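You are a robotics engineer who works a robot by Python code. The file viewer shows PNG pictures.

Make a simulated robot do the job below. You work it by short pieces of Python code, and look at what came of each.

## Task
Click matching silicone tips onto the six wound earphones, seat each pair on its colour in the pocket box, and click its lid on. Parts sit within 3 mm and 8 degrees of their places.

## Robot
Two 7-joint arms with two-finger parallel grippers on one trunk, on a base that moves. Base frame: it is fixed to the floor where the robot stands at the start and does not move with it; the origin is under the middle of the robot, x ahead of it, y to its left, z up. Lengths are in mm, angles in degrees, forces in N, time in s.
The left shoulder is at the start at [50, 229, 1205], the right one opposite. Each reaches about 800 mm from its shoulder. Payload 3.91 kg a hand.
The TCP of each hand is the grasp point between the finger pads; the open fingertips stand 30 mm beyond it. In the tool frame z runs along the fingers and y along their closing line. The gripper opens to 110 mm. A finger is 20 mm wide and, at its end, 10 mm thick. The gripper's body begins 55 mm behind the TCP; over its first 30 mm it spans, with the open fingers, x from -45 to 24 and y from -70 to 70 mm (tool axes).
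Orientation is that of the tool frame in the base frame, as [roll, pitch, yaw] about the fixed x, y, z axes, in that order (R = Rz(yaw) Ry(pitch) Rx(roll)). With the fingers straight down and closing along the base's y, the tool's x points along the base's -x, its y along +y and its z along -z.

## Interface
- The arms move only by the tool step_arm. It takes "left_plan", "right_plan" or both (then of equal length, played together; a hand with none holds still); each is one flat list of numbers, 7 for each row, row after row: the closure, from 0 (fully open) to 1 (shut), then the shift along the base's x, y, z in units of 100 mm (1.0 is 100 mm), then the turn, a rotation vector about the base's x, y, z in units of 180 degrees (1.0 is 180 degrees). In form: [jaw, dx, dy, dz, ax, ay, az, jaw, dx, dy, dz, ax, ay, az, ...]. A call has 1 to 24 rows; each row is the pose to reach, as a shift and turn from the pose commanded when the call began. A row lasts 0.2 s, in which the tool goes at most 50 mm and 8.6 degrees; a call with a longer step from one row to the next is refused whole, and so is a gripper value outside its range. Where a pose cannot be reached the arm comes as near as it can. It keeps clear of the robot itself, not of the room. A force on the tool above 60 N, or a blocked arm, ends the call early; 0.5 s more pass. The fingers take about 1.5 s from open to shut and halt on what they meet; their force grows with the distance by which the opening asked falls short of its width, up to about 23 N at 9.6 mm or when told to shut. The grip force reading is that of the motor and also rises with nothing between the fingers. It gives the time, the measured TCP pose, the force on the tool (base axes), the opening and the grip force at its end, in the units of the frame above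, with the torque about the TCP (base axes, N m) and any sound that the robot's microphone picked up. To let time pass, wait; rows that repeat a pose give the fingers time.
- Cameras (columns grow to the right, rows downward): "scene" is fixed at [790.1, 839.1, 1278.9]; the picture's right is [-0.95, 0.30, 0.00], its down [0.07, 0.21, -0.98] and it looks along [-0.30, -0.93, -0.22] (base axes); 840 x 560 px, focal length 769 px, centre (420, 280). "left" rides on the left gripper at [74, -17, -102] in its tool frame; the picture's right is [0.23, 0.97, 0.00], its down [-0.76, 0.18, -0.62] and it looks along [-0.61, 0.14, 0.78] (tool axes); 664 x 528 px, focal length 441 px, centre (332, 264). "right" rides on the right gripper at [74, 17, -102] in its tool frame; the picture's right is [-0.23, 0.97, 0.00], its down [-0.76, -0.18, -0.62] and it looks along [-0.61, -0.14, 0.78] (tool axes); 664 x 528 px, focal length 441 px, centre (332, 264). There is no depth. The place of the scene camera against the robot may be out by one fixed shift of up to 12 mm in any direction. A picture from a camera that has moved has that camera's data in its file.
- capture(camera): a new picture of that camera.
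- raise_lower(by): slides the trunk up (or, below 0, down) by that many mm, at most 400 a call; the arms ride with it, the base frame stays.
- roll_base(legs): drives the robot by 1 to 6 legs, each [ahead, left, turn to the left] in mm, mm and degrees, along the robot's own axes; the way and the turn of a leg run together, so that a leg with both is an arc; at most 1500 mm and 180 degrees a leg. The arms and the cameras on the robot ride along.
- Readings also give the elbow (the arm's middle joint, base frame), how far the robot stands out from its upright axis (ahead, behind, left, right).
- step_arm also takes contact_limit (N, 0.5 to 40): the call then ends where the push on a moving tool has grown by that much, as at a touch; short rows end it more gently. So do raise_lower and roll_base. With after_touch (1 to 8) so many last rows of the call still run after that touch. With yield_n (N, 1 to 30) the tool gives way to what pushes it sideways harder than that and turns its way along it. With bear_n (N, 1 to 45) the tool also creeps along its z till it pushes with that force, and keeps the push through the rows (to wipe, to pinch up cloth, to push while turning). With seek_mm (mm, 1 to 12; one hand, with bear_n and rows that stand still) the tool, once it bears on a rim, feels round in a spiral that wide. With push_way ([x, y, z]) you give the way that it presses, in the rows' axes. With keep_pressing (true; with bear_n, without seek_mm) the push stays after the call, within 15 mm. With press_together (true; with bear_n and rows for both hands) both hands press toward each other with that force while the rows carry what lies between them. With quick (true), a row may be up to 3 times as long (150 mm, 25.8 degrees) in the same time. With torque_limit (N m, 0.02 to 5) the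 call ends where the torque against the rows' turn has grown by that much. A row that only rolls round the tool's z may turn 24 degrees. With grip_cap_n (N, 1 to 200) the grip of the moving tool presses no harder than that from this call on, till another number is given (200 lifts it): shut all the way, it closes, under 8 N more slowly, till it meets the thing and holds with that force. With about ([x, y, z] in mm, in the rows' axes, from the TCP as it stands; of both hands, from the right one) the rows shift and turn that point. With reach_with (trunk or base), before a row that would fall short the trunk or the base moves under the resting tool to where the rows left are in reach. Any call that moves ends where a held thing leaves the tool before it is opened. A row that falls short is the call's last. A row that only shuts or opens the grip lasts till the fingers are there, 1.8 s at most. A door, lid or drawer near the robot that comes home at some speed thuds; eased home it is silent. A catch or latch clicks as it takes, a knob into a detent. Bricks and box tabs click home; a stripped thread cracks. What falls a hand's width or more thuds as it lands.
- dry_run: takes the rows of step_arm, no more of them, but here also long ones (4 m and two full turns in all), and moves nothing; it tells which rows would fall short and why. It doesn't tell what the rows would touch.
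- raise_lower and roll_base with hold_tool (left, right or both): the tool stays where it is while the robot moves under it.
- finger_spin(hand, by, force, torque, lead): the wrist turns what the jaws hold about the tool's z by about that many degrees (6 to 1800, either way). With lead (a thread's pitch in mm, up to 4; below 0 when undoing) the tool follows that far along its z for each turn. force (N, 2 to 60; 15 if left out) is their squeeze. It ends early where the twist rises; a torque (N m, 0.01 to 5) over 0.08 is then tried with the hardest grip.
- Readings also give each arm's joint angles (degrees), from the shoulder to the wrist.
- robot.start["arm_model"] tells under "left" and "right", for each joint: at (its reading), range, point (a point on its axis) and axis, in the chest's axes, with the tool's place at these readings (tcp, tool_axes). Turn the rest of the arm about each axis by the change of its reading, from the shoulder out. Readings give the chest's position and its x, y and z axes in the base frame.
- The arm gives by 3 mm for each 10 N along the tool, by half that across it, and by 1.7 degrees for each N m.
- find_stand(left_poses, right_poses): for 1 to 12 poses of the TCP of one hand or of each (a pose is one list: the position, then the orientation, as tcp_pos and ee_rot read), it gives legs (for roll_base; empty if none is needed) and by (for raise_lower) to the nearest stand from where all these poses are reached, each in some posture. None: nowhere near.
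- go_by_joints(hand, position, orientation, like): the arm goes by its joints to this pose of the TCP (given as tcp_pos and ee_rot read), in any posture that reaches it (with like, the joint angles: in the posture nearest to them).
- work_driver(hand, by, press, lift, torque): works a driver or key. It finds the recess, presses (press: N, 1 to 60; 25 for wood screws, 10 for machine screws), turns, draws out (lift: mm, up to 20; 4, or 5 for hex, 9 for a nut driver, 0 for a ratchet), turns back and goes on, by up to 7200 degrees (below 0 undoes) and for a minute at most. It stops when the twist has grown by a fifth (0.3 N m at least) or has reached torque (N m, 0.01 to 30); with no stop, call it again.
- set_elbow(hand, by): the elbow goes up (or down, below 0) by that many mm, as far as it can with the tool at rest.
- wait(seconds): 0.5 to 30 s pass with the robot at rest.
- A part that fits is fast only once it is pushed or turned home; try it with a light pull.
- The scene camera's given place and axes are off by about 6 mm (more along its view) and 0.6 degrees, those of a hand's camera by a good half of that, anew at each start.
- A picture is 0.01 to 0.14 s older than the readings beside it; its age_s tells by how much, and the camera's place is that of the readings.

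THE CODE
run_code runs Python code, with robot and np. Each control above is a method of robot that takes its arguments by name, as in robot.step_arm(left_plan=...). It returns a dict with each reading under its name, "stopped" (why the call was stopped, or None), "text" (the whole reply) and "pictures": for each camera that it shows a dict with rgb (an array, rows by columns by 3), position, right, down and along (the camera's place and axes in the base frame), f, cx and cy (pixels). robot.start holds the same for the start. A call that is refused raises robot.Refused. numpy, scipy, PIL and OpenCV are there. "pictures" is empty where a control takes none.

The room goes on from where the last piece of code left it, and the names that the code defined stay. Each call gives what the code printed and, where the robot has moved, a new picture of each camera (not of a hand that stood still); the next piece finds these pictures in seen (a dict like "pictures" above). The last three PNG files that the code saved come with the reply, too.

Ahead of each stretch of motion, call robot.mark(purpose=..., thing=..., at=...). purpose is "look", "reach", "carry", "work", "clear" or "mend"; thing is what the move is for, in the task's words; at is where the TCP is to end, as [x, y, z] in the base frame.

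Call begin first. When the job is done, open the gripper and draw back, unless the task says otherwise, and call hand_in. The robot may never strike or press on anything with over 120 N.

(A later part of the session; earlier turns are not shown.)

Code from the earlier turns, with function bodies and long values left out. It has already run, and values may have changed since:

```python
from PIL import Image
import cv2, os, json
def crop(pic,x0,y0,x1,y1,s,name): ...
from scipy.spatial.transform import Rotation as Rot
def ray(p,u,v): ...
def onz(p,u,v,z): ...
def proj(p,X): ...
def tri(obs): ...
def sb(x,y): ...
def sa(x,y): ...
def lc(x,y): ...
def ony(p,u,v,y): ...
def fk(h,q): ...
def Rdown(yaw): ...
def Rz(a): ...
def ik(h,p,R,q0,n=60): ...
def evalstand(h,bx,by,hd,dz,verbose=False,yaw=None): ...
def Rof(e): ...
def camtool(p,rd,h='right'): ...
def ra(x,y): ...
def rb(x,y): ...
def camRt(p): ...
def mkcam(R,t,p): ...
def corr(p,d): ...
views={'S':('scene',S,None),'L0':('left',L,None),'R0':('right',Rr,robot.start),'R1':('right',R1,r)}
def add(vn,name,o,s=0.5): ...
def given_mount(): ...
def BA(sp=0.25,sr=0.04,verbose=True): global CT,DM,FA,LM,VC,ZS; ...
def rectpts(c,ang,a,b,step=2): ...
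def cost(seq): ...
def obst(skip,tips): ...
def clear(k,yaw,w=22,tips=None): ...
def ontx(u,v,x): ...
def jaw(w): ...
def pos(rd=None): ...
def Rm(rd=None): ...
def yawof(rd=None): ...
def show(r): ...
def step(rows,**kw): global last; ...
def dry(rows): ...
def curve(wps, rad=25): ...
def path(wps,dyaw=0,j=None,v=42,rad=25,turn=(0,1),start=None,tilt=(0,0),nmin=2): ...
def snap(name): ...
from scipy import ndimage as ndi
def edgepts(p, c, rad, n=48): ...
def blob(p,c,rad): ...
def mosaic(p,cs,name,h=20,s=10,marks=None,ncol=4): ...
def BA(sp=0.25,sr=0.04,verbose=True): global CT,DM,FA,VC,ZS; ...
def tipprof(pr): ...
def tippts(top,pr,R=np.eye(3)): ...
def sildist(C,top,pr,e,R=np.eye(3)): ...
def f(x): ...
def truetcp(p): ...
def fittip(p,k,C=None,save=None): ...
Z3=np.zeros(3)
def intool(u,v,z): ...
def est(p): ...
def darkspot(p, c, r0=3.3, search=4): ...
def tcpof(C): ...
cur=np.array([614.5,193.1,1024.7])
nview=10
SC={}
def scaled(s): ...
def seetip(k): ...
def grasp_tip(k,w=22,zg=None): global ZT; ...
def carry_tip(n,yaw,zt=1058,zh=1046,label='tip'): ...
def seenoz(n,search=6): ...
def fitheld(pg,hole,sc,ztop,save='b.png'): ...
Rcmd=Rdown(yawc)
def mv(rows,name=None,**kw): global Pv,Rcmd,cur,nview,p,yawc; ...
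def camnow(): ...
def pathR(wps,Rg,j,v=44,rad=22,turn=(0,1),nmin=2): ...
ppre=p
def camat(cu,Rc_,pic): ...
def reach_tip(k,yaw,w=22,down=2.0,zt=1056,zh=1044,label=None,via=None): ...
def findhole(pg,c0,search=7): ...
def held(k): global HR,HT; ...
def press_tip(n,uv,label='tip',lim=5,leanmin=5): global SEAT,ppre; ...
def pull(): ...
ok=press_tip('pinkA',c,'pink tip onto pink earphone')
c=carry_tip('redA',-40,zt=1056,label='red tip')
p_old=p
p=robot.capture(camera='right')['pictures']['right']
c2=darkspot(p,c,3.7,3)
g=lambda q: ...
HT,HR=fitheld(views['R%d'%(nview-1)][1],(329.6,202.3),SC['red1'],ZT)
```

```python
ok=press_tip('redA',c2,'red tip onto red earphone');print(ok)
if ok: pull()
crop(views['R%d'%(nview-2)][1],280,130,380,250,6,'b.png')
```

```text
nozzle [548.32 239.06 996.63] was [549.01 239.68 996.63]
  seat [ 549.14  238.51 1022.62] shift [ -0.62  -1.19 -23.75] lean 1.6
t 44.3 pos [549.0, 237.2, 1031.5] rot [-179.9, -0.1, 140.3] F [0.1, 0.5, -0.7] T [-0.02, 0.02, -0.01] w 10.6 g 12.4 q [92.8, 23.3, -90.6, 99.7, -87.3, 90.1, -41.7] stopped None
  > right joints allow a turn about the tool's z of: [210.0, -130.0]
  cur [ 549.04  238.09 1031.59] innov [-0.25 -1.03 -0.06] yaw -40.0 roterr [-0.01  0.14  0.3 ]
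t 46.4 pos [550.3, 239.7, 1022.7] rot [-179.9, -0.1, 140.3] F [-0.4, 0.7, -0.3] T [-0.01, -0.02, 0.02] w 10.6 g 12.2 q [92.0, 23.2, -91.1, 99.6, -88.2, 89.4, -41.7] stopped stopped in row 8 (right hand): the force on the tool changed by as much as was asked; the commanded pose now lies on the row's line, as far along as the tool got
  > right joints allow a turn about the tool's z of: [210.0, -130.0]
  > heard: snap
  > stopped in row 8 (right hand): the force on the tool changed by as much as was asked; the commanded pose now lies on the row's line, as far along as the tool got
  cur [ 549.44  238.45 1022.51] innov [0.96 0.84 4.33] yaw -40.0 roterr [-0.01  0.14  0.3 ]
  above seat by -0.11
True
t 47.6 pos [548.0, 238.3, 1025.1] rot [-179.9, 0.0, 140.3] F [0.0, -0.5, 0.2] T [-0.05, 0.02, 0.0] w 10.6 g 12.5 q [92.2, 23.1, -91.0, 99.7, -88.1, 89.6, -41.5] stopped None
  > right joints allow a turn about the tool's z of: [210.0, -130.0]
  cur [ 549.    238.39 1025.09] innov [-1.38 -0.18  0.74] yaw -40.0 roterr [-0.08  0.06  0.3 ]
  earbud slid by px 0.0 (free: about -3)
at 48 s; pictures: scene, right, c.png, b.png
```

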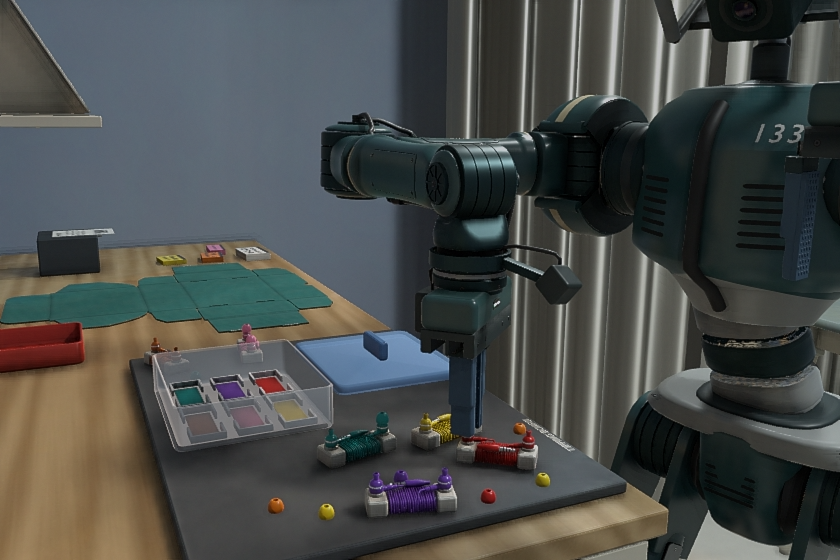

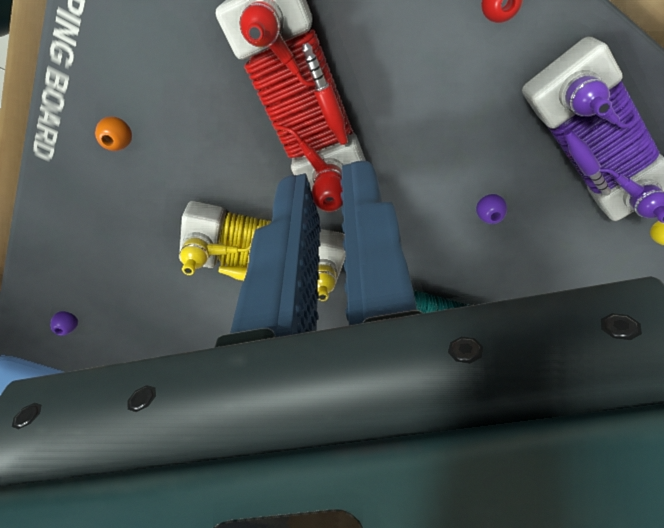

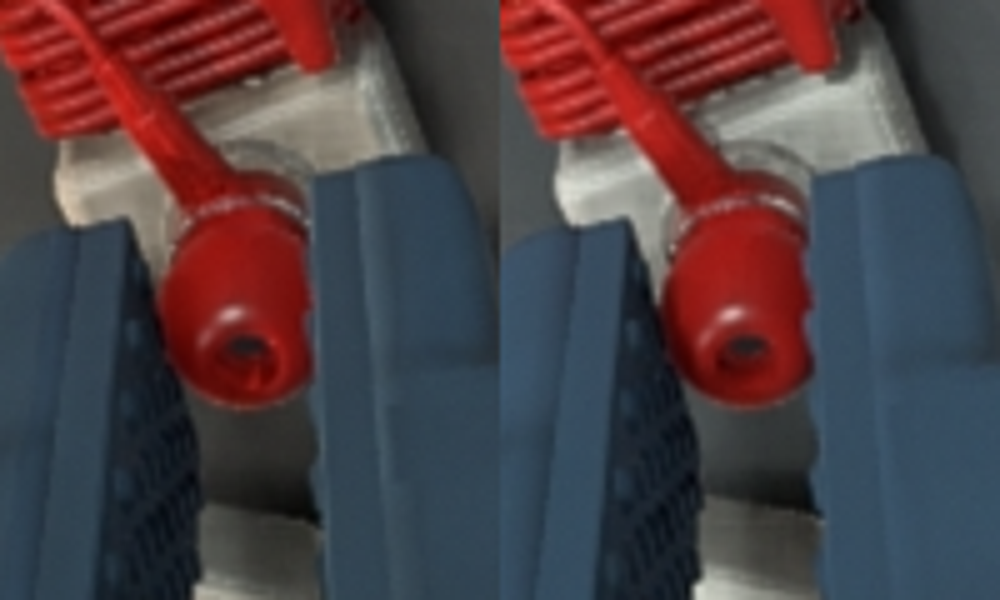

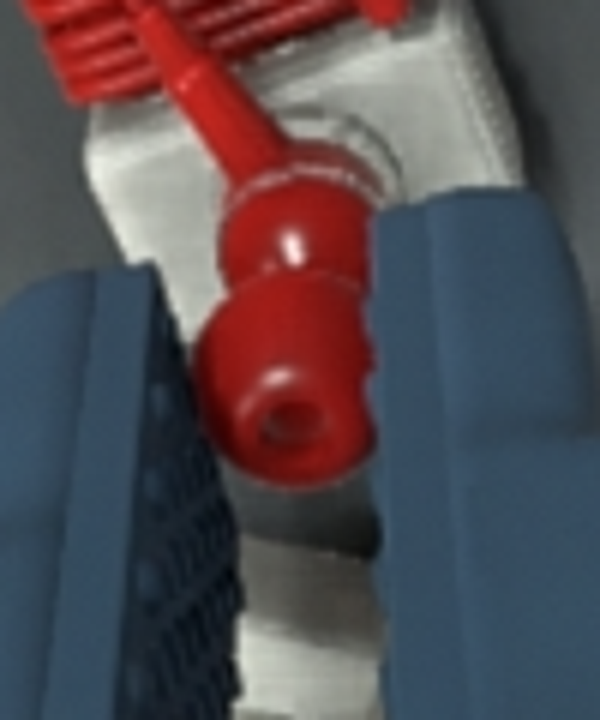

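```python
top=reach_tip('pur2',-20,down=2.5,zt=1052,label='purple tip')
grasp_tip('pur2');held('pur2');c=carry_tip('purA',-10,zt=1052,label='purple tip')
```

```text
t 48.3 pos [549.9, 239.3, 1022.5] rot [-179.9, 0.0, 140.3] F [0.4, -0.1, -0.1] T [-0.01, -0.01, -0.01] w 21.7 g 0.0 q [92.0, 23.1, -91.1, 99.7, -88.3, 89.4, -41.5] stopped None
  > right joints allow a turn about the tool's z of: [210.0, -130.0]
  cur [ 549.18  238.53 1022.45] innov [ 0.66  0.5  -0.4 ] yaw -40.0 roterr [-0.08  0.06  0.3 ]
4 every row is in reach
t 49.7 pos [616.2, 262.5, 1045.2] rot [179.8, 0.2, 160.1] F [-0.5, 0.0, 0.0] T [-0.01, -0.05, 0.01] w 21.7 g 0.0 q [93.2, 18.5, -89.3, 81.6, -87.5, 92.0, -74.7] stopped None
  > right joints allow a turn about the tool's z of: [250.0, -90.0]
  cur [ 616.7   262.36 1044.59] innov [-0.55 -0.54  1.47] yaw -20.0 roterr [ 0.12 -0.26  0.1 ]
pur2 at [616.48 262.53 974.09] moved [-0.42 -0.03] scale 1.003 rms 0.2
t 51.9 pos [616.4, 262.9, 997.2] rot [179.9, 0.0, 160.0] F [-0.1, 0.1, 0.2] T [-0.04, -0.01, 0.02] w 10.9 g 11.9 q [88.8, 18.4, -91.7, 81.6, -90.9, 87.7, -74.7] stopped None
  > right joints allow a turn about the tool's z of: [240.0, -90.0]
  cur [616.33 262.45 997.05] innov [-0.42 -0.21  0.12] yaw -20.0 roterr [ 0.09 -0.03 -0.  ]
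  tip top in tool z 22.96
  hole [331.38 205.79] 0.5
  held: centre [-0.47 -0.22] tilt [ 5.06 -0.63] rms 0.1412818894412453
3 every row is in reach
t 53.0 pos [649.6, 304.6, 1046.8] rot [179.9, -0.1, 170.2] F [0.7, -0.5, -0.7] T [0.01, -0.03, -0.01] w 10.9 g 12.4 q [93.0, 8.5, -89.1, 62.7, -87.9, 92.5, -93.9] stopped None
  > right joints allow a turn about the tool's z of: [260.0, -70.0]
  cur [ 649.76  304.61 1046.18] innov [0.54 0.76 0.45] yaw -10.0 roterr [0.12 0.08 0.2 ]
  nozzle predicted [329.29 168.51] found [328.89 169.11]
at 53 s; pictures: scene, right, b.png, a.png
```

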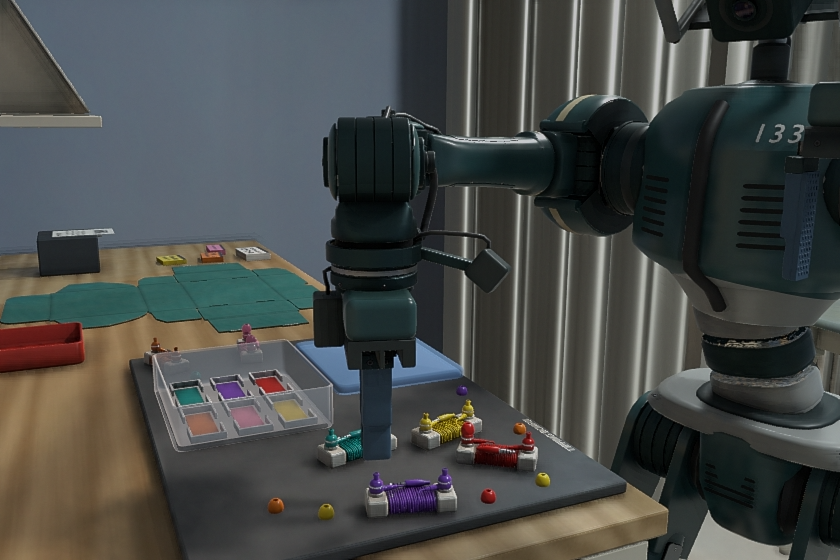

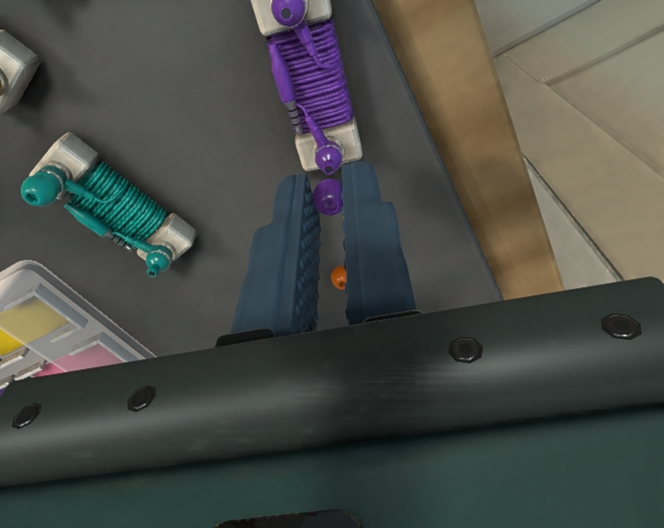

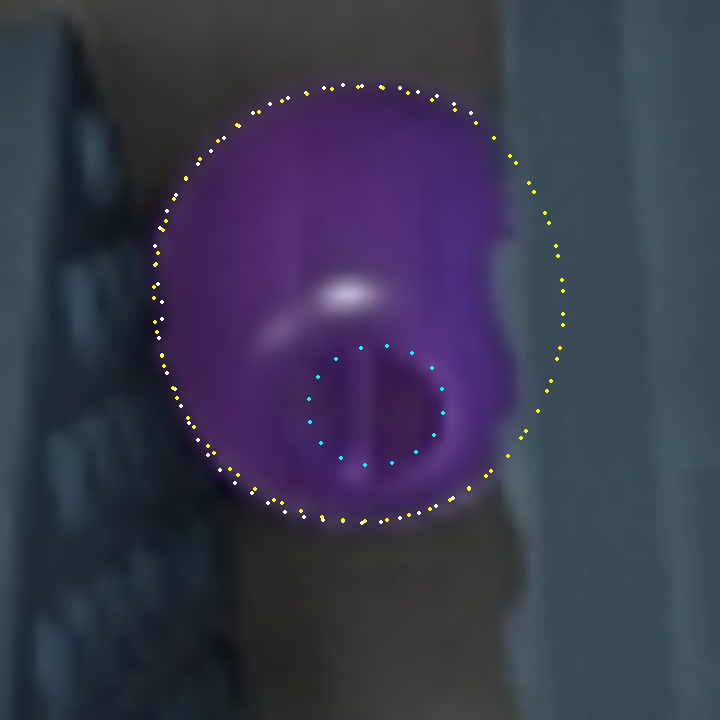

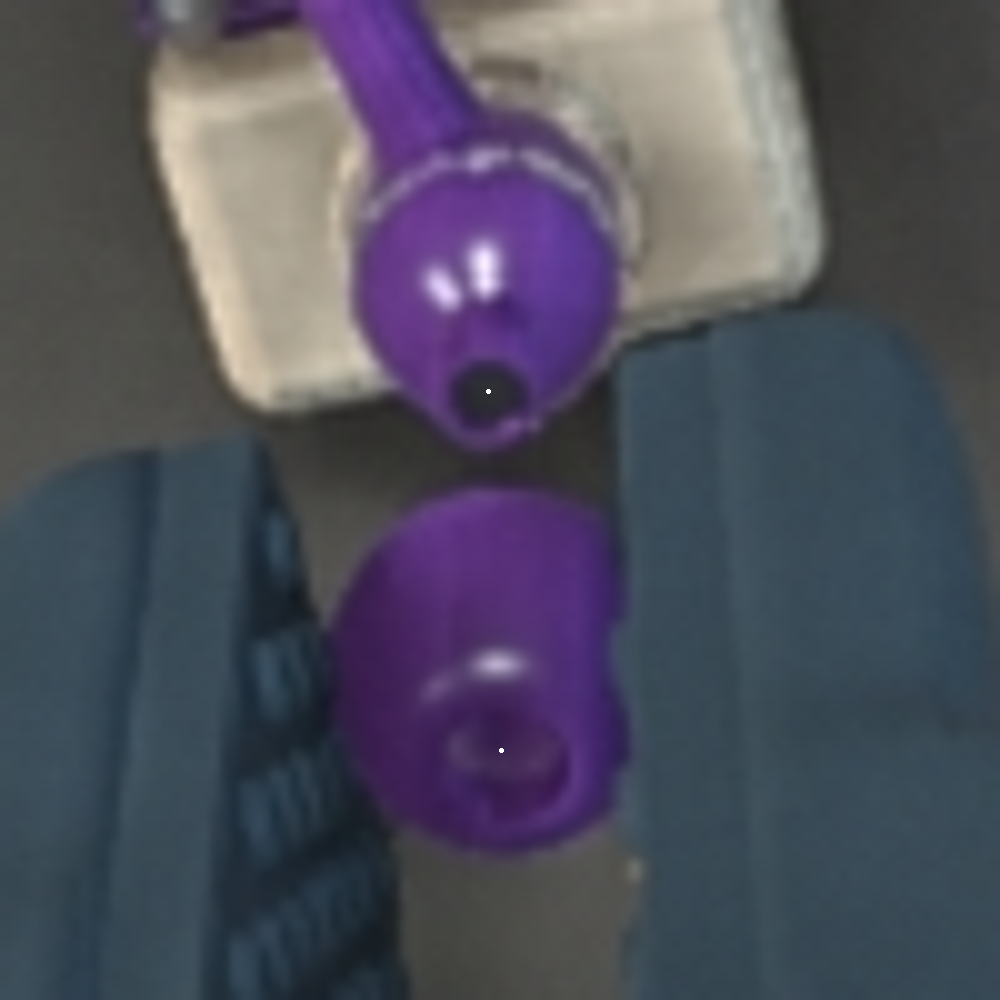

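```python
_pathR=pathR
def pathR(wps,Rg,j,v=44,rad=22,turn=(0,1),nmin=5): return _pathR(wps,Rg,j,v,rad,turn,nmin)
def pull():
    mv([(1,np.array([0,0,2.2]),Z3)])
    a=np.hstack([ppre['rgb'][130:250,280:380],p['rgb'][130:250,280:380]]);Image.fromarray(a).resize((800,480),Image.BICUBIC).save('c.png')
    g=lambda q:q['rgb'][160:186,316:341].astype(np.float32).mean(2)
    sc=[np.abs(ndi.shift(g(ppre),(dy,0),order=1,mode='nearest')-g(p))[4:-4].std() for dy in np.arange(-4,2.1,.5)]
    sl=np.arange(-4,2.1,.5)[np.argmin(sc)];print('  earbud slid by px',sl,'(free: about -3)');return abs(sl)<1.1
def cycle(n,uv,label,k,yaw,n2,yaw2,label2,w=22,zt1=1052,zt2=1052,leanmin=6):
    global c
    ok=press_tip(n,uv,label,leanmin=leanmin)
    if not ok: print('NO SNAP');crop(p,280,130,380,250,8,'a.png');return
    if not pull(): print('SLID');return
    reach_tip(k,yaw,w=w,down=2.5,zt=zt1,label=label2)
    if n2: grasp_tip(k,w);held(k);c=carry_tip(n2,yaw2,zt=zt2,label=label2)
cycle('purA',c,'purple tip onto purple earphone','yel2',-8,'yelA',-8,'yellow tip')
```

```text
nozzle [649.72 304.07 996.63] was [649.55 304.31 996.63]
  seat [ 649.29  304.35 1022.31] shift [ -0.47  -0.26 -23.87] lean 5.1
t 53.9 pos [649.7, 303.8, 1030.4] rot [179.9, 0.0, 170.2] F [-0.4, -0.4, 0.2] T [-0.01, -0.02, 0.04] w 10.9 g 12.1 q [91.6, 8.6, -89.8, 63.2, -88.7, 91.0, -93.5] stopped None
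  > right joints allow a turn about the tool's z of: [260.0, -70.0]
  cur [ 649.43  304.26 1031.01] innov [ 0.43 -0.28 -0.93] yaw -10.0 roterr [ 0.1  -0.02  0.2 ]
t 56.1 pos [648.5, 304.6, 1022.8] rot [179.9, 0.0, 170.2] F [-0.4, -0.2, 0.7] T [-0.01, -0.02, 0.0] w 10.9 g 12.2 q [90.8, 8.6, -90.1, 63.3, -89.2, 90.3, -93.4] stopped stopped in row 9 (right hand): the force on the tool changed by as much as was asked; the commanded pose now lies on the row's line, as far along as the tool got
  > right joints allow a turn about the tool's z of: [260.0, -70.0]
  > heard: snap
  > stopped in row 9 (right hand): the force on the tool changed by as much as was asked; the commanded pose now lies on the row's line, as far along as the tool got
  cur [ 649.17  304.44 1022.56] innov [-0.66  0.46  4.96] yaw -10.0 roterr [ 0.1  -0.02  0.2 ]
  above seat by 0.25
t 57.3 pos [649.3, 304.4, 1024.1] rot [179.9, 0.0, 170.2] F [-0.7, -0.1, -0.1] T [-0.02, 0.04, -0.03] w 10.9 g 13.1 q [91.0, 8.6, -90.1, 63.2, -89.1, 90.4, -93.6] stopped None
  > right joints allow a turn about the tool's z of: [260.0, -70.0]
  cur [ 649.3   304.44 1024.45] innov [ 0.42  0.01 -0.61] yaw -10.0 roterr [ 0.1  -0.02  0.2 ]
  earbud slid by px 0.0 (free: about -3)
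t 58.1 pos [648.6, 304.2, 1022.7] rot [179.9, 0.0, 170.2] F [0.3, -0.1, -0.2] T [-0.04, 0.0, 0.03] w 21.9 g 0.1 q [90.8, 8.6, -90.2, 63.4, -89.2, 90.2, -93.4] stopped None
  > right joints allow a turn about the tool's z of: [260.0, -70.0]
  cur [ 649.06  304.41 1022.07] innov [-0.89 -0.11  0.34] yaw -10.0 roterr [ 0.1  -0.02  0.2 ]
5 every row is in reach
t 59.5 pos [687.1, 302.6, 1044.3] rot [179.9, -0.2, 171.7] F [0.2, 0.7, 0.2] T [0.0, -0.01, 0.05] w 21.9 g 0.0 q [92.7, 5.5, -89.3, 50.7, -88.3, 92.5, -104.4] stopped None
  > right joints allow a turn about the tool's z of: [270.0, -60.0]
  cur [ 688.09  301.99 1044.1 ] innov [-0.76  0.56  0.29] yaw -8.0 roterr [ 0.13  0.18 -0.3 ]
yel2 at [688.27 301.36 974.07] moved [-0.05 -0.45] scale 1.001 rms 0.24
t 61.4 pos [688.1, 301.4, 998.5] rot [179.9, 0.0, 171.9] F [-0.8, -0.8, 0.6] T [-0.01, 0.05, 0.0] w 11.0 g 14.2 q [88.5, 5.8, -91.0, 51.3, -90.3, 88.0, -104.3] stopped None
  > right joints allow a turn about the tool's z of: [270.0, -60.0]
  cur [688.24 301.45 997.41] innov [-0.11  0.28  1.18] yaw -8.0 roterr [ 0.1  -0.01 -0.1 ]
  tip top in tool z 23.35
  hole [331.63 206.18] 0.64
  held: centre [-0.72 -0.23] tilt [5.2  0.68] rms 0.14407528112050727
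6 every row is in reach
t 63.1 pos [575.6, 199.0, 1045.6] rot [179.9, 0.0, 171.9] F [0.3, 0.8, -1.0] T [0.03, 0.01, -0.01] w 11.0 g 13.7 q [92.6, 30.6, -87.8, 101.8, -87.0, 92.8, -78.5] stopped None
  > right joints allow a turn about the tool's z of: [250.0, -90.0]
  cur [ 574.98  199.57 1045.67] innov [ 1.22 -0.69 -0.6 ] yaw -8.0 roterr [ 0.1  -0.01 -0.1 ]
  nozzle predicted [330.53 167.49] found [328.93 167.69]
at 63 s; pictures: scene, right, c.png, b.png, a.png
```

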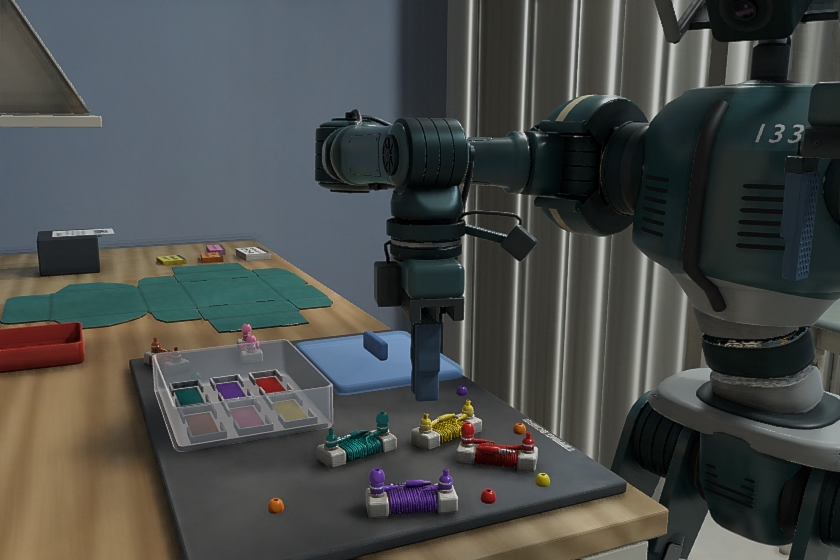

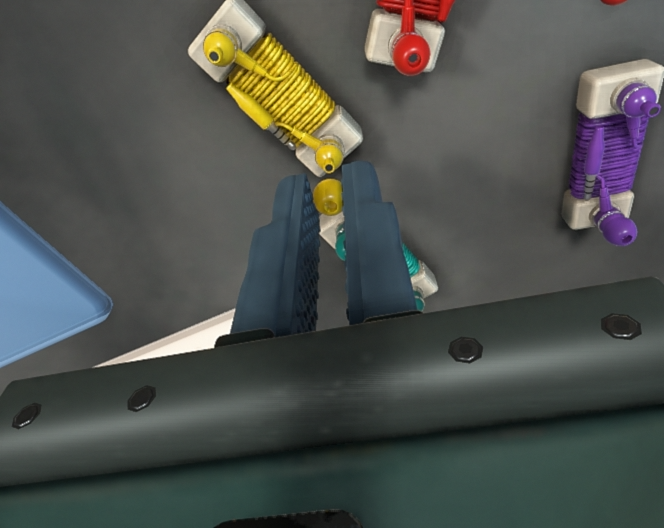

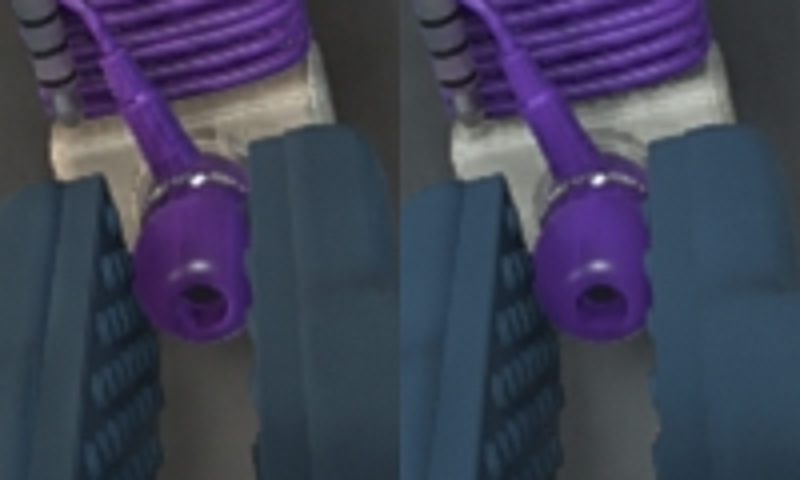

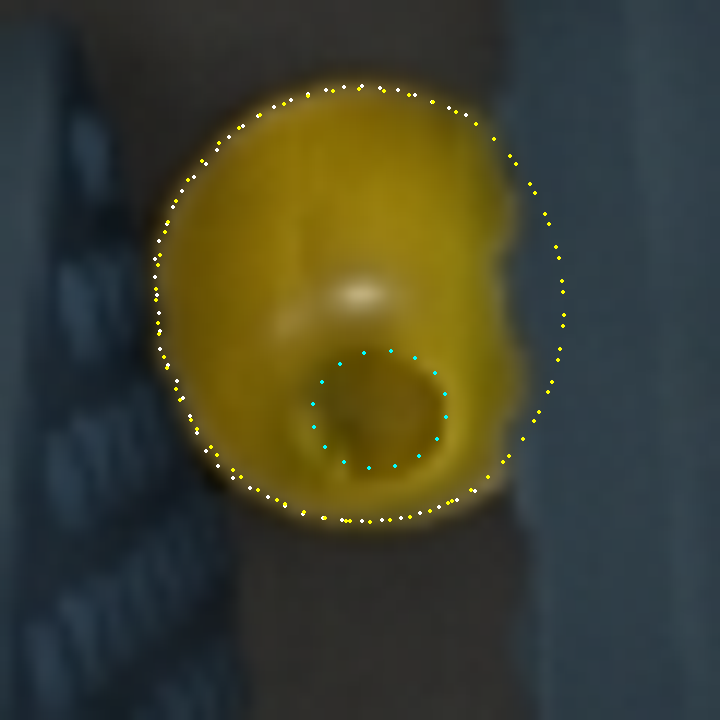

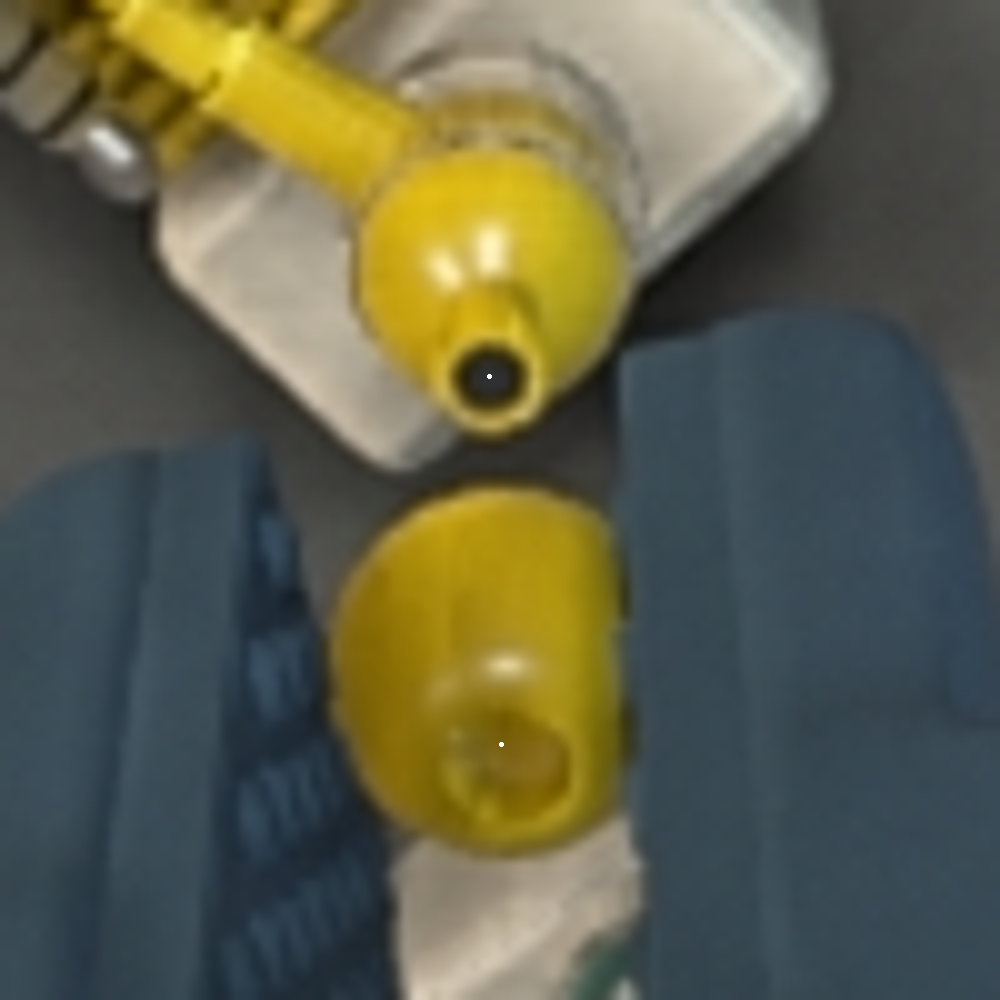

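```python
cycle('yelA',c,'yellow tip onto yellow earphone','pur1',-8,'purB',-8,'purple tip',zt1=1054,zt2=1056)
```

```text
nozzle [574.17 199.35 996.63] was [574.31 199.95 996.63]
  seat [ 573.48  199.67 1022.7 ] shift [ -1.5    0.1  -22.97] lean 5.2
t 64.0 pos [573.2, 200.7, 1031.4] rot [179.8, 0.0, 172.0] F [0.1, 0.7, 0.1] T [0.0, -0.02, -0.01] w 11.0 g 13.2 q [91.2, 30.6, -88.7, 102.2, -88.5, 91.5, -78.2] stopped None
  > right joints allow a turn about the tool's z of: [250.0, -90.0]
  cur [ 573.53  199.87 1031.64] innov [ 0.12  0.51 -0.15] yaw -8.0 roterr [ 0.2  -0.03  0.  ]
t 66.5 pos [573.4, 199.5, 1022.1] rot [179.9, 0.0, 171.9] F [-1.1, -0.9, 0.6] T [-0.01, 0.01, 0.0] w 11.0 g 13.2 q [90.4, 30.7, -89.2, 102.3, -89.4, 90.8, -78.2] stopped stopped in row 10 (right hand): the force on the tool changed by as much as was asked; the commanded pose now lies on the row's line, as far along as the tool got
  > right joints allow a turn about the tool's z of: [250.0, -90.0]
  > heard: snap
  > stopped in row 10 (right hand): the force on the tool changed by as much as was asked; the commanded pose now lies on the row's line, as far along as the tool got
  cur [ 573.3   199.78 1022.26] innov [-0.55 -0.21  4.03] yaw -8.0 roterr [ 0.1  -0.01 -0.1 ]
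  above seat by -0.44
t 66.9 pos [573.2, 199.8, 1025.9] rot [179.8, 0.0, 171.9] F [0.0, 0.3, -0.6] T [-0.02, -0.02, -0.01] w 11.0 g 13.1 q [90.5, 30.6, -89.0, 102.4, -89.2, 90.9, -78.0] stopped None
  > right joints allow a turn about the tool's z of: [250.0, -90.0]
  cur [ 573.26  199.74 1025.2 ] innov [-0.13 -0.14  1.44] yaw -8.0 roterr [ 0.2  -0.03 -0.1 ]
  earbud slid by px 0.0 (free: about -3)
t 67.6 pos [571.9, 200.6, 1022.5] rot [179.8, 0.0, 171.9] F [-0.4, 0.1, -0.6] T [0.02, 0.01, -0.03] w 21.8 g 0.1 q [90.3, 30.6, -89.2, 102.5, -89.5, 90.7, -78.0] stopped None
  > right joints allow a turn about the tool's z of: [250.0, -90.0]
  cur [ 572.88  199.92 1022.46] innov [-1.39  0.67 -0.67] yaw -8.0 roterr [ 0.2  -0.03 -0.1 ]
5 every row is in reach
t 69.1 pos [491.8, 81.8, 1043.3] rot [179.7, -0.2, 171.9] F [1.5, -0.1, -0.6] T [0.02, 0.0, 0.03] w 21.8 g 0.1 q [91.4, 52.7, -85.3, 133.4, -85.4, 93.4, -69.0] stopped None
  > right joints allow a turn about the tool's z of: [240.0, -100.0]
  cur [ 492.53   82.15 1043.68] innov [-0.91 -0.93 -0.61] yaw -8.0 roterr [ 0.33  0.16 -0.1 ]
pur1 at [492.37  82.6  974.05] moved [-0.62 -0.02] scale 0.998 rms 0.19
t 71.1 pos [493.7, 81.9, 997.8] rot [179.8, -0.2, 171.8] F [-1.0, 0.1, -0.2] T [-0.02, 0.0, 0.02] w 11.5 g 13.3 q [87.0, 52.5, -90.9, 133.3, -93.6, 88.8, -69.0] stopped None
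  > right joints allow a turn about the tool's z of: [240.0, -100.0]
  cur [492.97  82.3  997.29] innov [ 1.47 -0.75  0.7 ] yaw -8.0 roterr [ 0.23  0.17 -0.2 ]
  tip top in tool z 23.24
  hole [330.63 203.1 ] 0.59
  held: centre [ 0.4 -0.3] tilt [ 5.43 -0.85] rms 0.22009939204099283
9 every row is in reach
t 73.4 pos [595.8, 314.0, 1046.5] rot [179.8, -0.2, 171.8] F [0.2, -0.5, 0.4] T [0.0, -0.02, -0.02] w 11.5 g 13.2 q [93.2, 8.8, -88.4, 73.7, -87.4, 92.9, -84.9] stopped None
  > right joints allow a turn about the tool's z of: [260.0, -80.0]
  cur [ 596.04  313.49 1046.35] innov [0.17 0.84 0.5 ] yaw -8.0 roterr [ 0.23  0.17 -0.2 ]
  nozzle predicted [328.71 168.74] found [329.51 169.54]
at 73 s; pictures: scene, right, c.png, b.png, a.png
```

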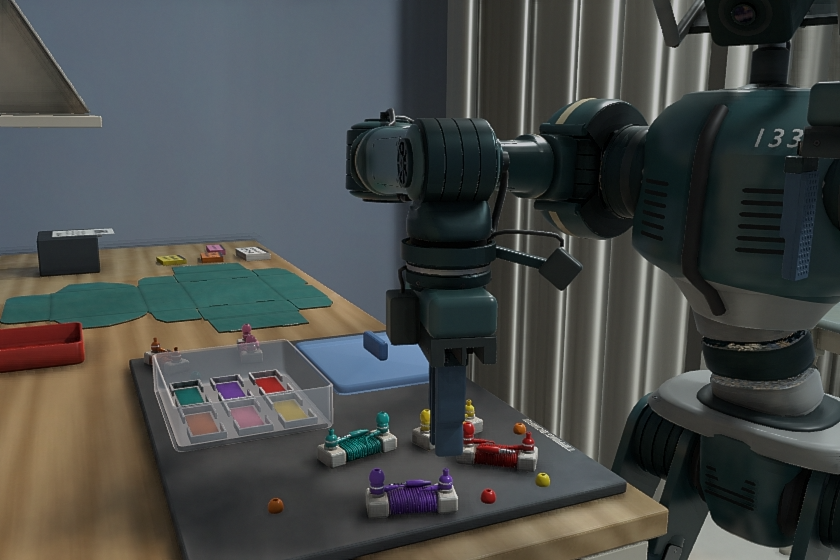

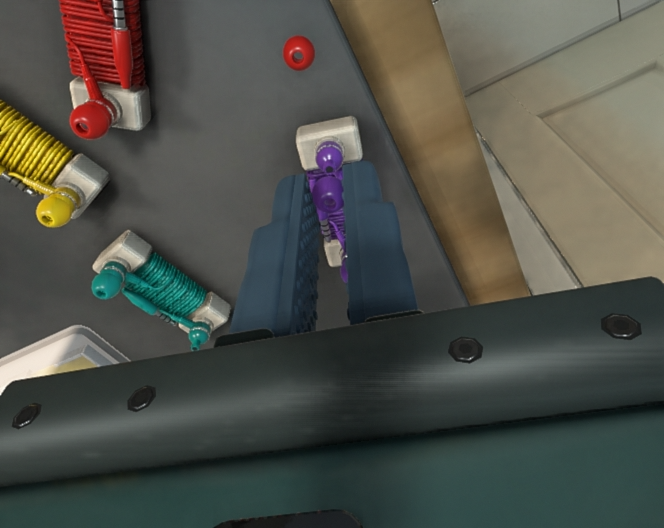

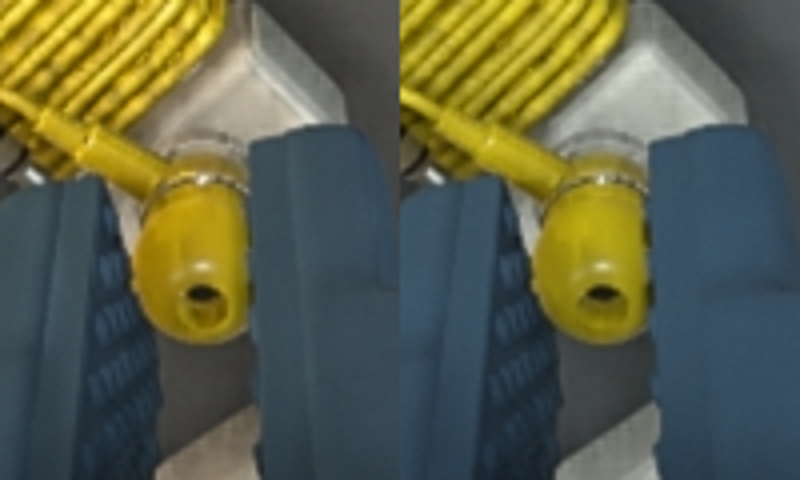

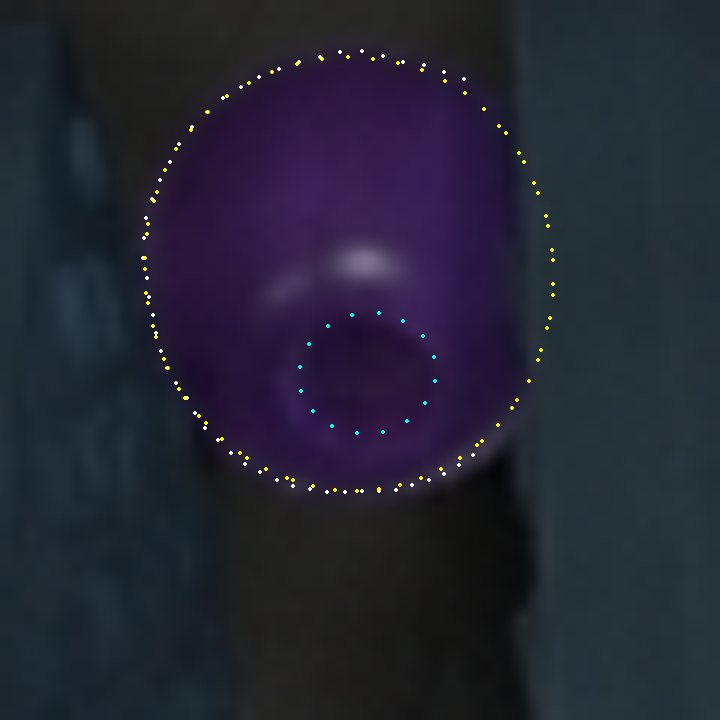

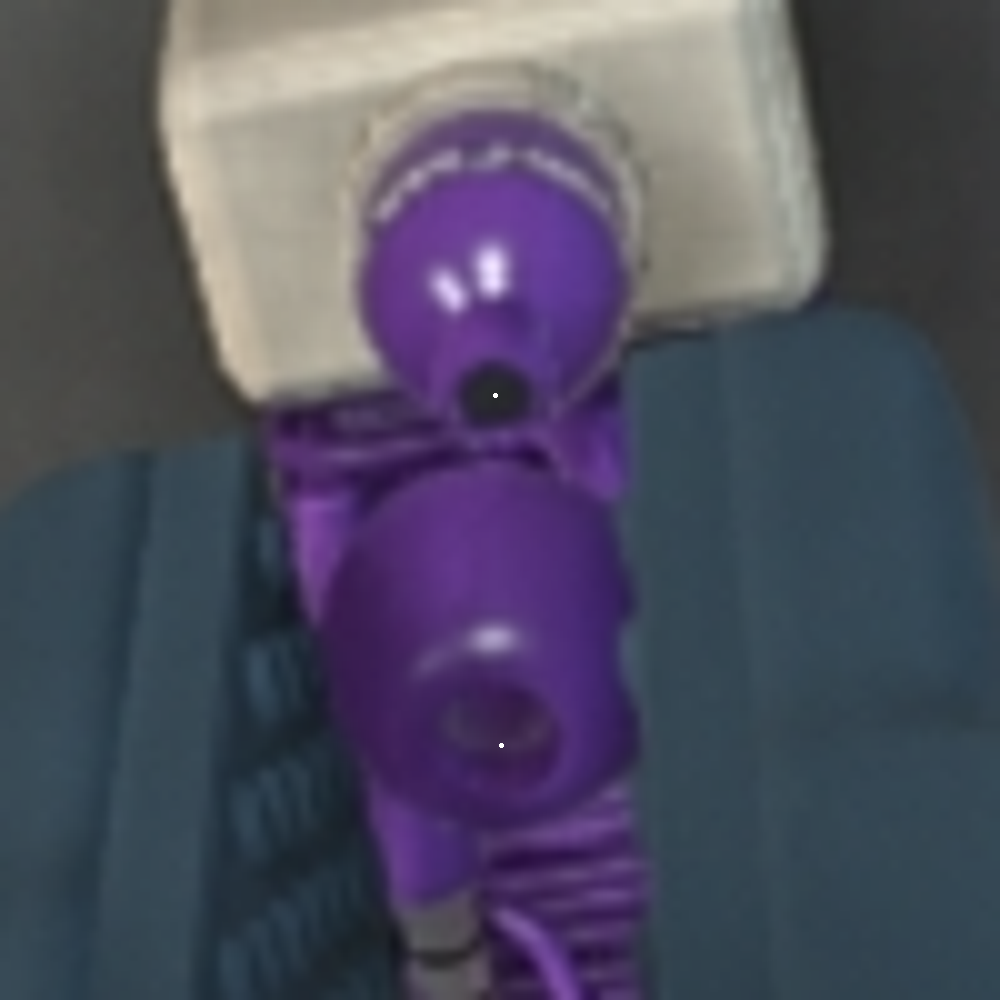

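```python
cycle('purB',c,'purple tip onto purple earphone','red2',-8,'redB',-50,'red tip',zt1=1052,zt2=1054)
```

```text
nozzle [596.35 313.07 996.63] was [595.92 312.91 996.63]
  seat [ 596.78  313.3  1022.6 ] shift [  0.74  -0.2  -23.75] lean 5.5
t 74.2 pos [597.7, 314.0, 1031.3] rot [179.8, -0.1, 171.8] F [-0.2, -0.3, -1.1] T [0.0, 0.02, 0.01] w 11.5 g 13.5 q [91.9, 8.9, -89.2, 73.7, -88.5, 91.5, -85.1] stopped None
  > right joints allow a turn about the tool's z of: [260.0, -80.0]
  cur [ 597.33  313.5  1031.44] innov [ 1.25  0.46 -0.37] yaw -8.0 roterr [ 0.21  0.07 -0.2 ]
t 76.3 pos [596.2, 313.1, 1022.3] rot [179.8, -0.2, 171.8] F [0.6, 0.3, 1.2] T [-0.02, 0.0, -0.02] w 11.5 g 13.6 q [91.1, 9.0, -89.6, 74.0, -89.0, 90.7, -84.8] stopped stopped in row 8 (right hand): the force on the tool changed by as much as was asked; the commanded pose now lies on the row's line, as far along as the tool got
  > right joints allow a turn about the tool's z of: [260.0, -80.0]
  > heard: snap
  > stopped in row 8 (right hand): the force on the tool changed by as much as was asked; the commanded pose now lies on the row's line, as far along as the tool got
  cur [ 596.92  313.5  1022.52] innov [-0.95  0.01  4.5 ] yaw -8.0 roterr [ 0.23  0.17 -0.2 ]
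  above seat by -0.07
t 76.8 pos [596.6, 313.4, 1023.6] rot [179.8, -0.2, 171.8] F [-0.3, 0.2, -0.4] T [0.0, 0.0, 0.01] w 11.5 g 13.1 q [91.3, 9.0, -89.5, 74.0, -88.9, 90.9, -84.8] stopped None
  > right joints allow a turn about the tool's z of: [260.0, -80.0]
  cur [ 596.79  313.5  1024.44] innov [-0.4  -0.   -0.55] yaw -8.0 roterr [ 0.23  0.17 -0.2 ]
  earbud slid by px 0.0 (free: about -3)
t 77.8 pos [596.2, 313.2, 1021.4] rot [179.8, -0.2, 171.8] F [-0.8, 0.0, 0.0] T [0.0, 0.01, 0.02] w 22.4 g 0.0 q [91.1, 9.0, -89.7, 74.0, -89.1, 90.7, -84.8] stopped None
  > right joints allow a turn about the tool's z of: [260.0, -80.0]
  cur [ 596.71  313.44 1021.75] innov [-0.27 -0.24 -0.54] yaw -8.0 roterr [ 0.23  0.17 -0.2 ]
5 every row is in reach
t 79.3 pos [558.7, 315.0, 1044.7] rot [179.8, -0.1, 171.8] F [-0.3, -0.2, -0.9] T [0.02, -0.03, 0.0] w 22.4 g 0.2 q [93.1, 9.0, -88.2, 81.0, -87.3, 92.7, -77.8] stopped None
  > right joints allow a turn about the tool's z of: [250.0, -90.0]
  cur [ 559.34  314.99 1044.41] innov [-0.23 -0.54  1.18] yaw -8.0 roterr [ 0.21  0.07 -0.2 ]
red2 at [559.65 315.1  973.96] moved [ 0.24 -0.06] scale 0.988 rms 0.15
t 81.7 pos [559.6, 314.6, 997.3] rot [179.8, -0.1, 171.8] F [-0.3, -0.3, 0.1] T [-0.03, 0.02, 0.01] w 10.7 g 12.1 q [88.8, 9.1, -91.1, 81.1, -90.9, 88.4, -77.9] stopped None
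  > right joints allow a turn about the tool's z of: [250.0, -90.0]
  cur [559.71 315.01 997.07] innov [ 0.21 -0.27  0.2 ] yaw -8.0 roterr [ 0.21  0.07 -0.2 ]
  tip top in tool z 23.11
  hole [330.13 203.05] 0.53
  held: centre [ 0.35 -0.25] tilt [ 3.7  -2.54] rms 0.29481517210568736
8 every row is in reach
t 83.8 pos [502.5, 268.4, 1047.1] rot [-179.8, 0.2, 130.1] F [-0.7, 0.5, 1.1] T [-0.02, 0.02, -0.01] w 10.7 g 12.5 q [93.8, 16.3, -87.9, 100.6, -85.8, 92.6, -23.5] stopped None
  > right joints allow a turn about the tool's z of: [230.0, -140.0]
  cur [ 502.71  268.1  1046.51] innov [-0.95  0.05  1.22] yaw -50.0 roterr [-0.28  0.02  0.1 ]
  nozzle predicted [331.14 168.77] found [326.74 169.17]
at 84 s; pictures: scene, right, c.png, b.png, a.png
```

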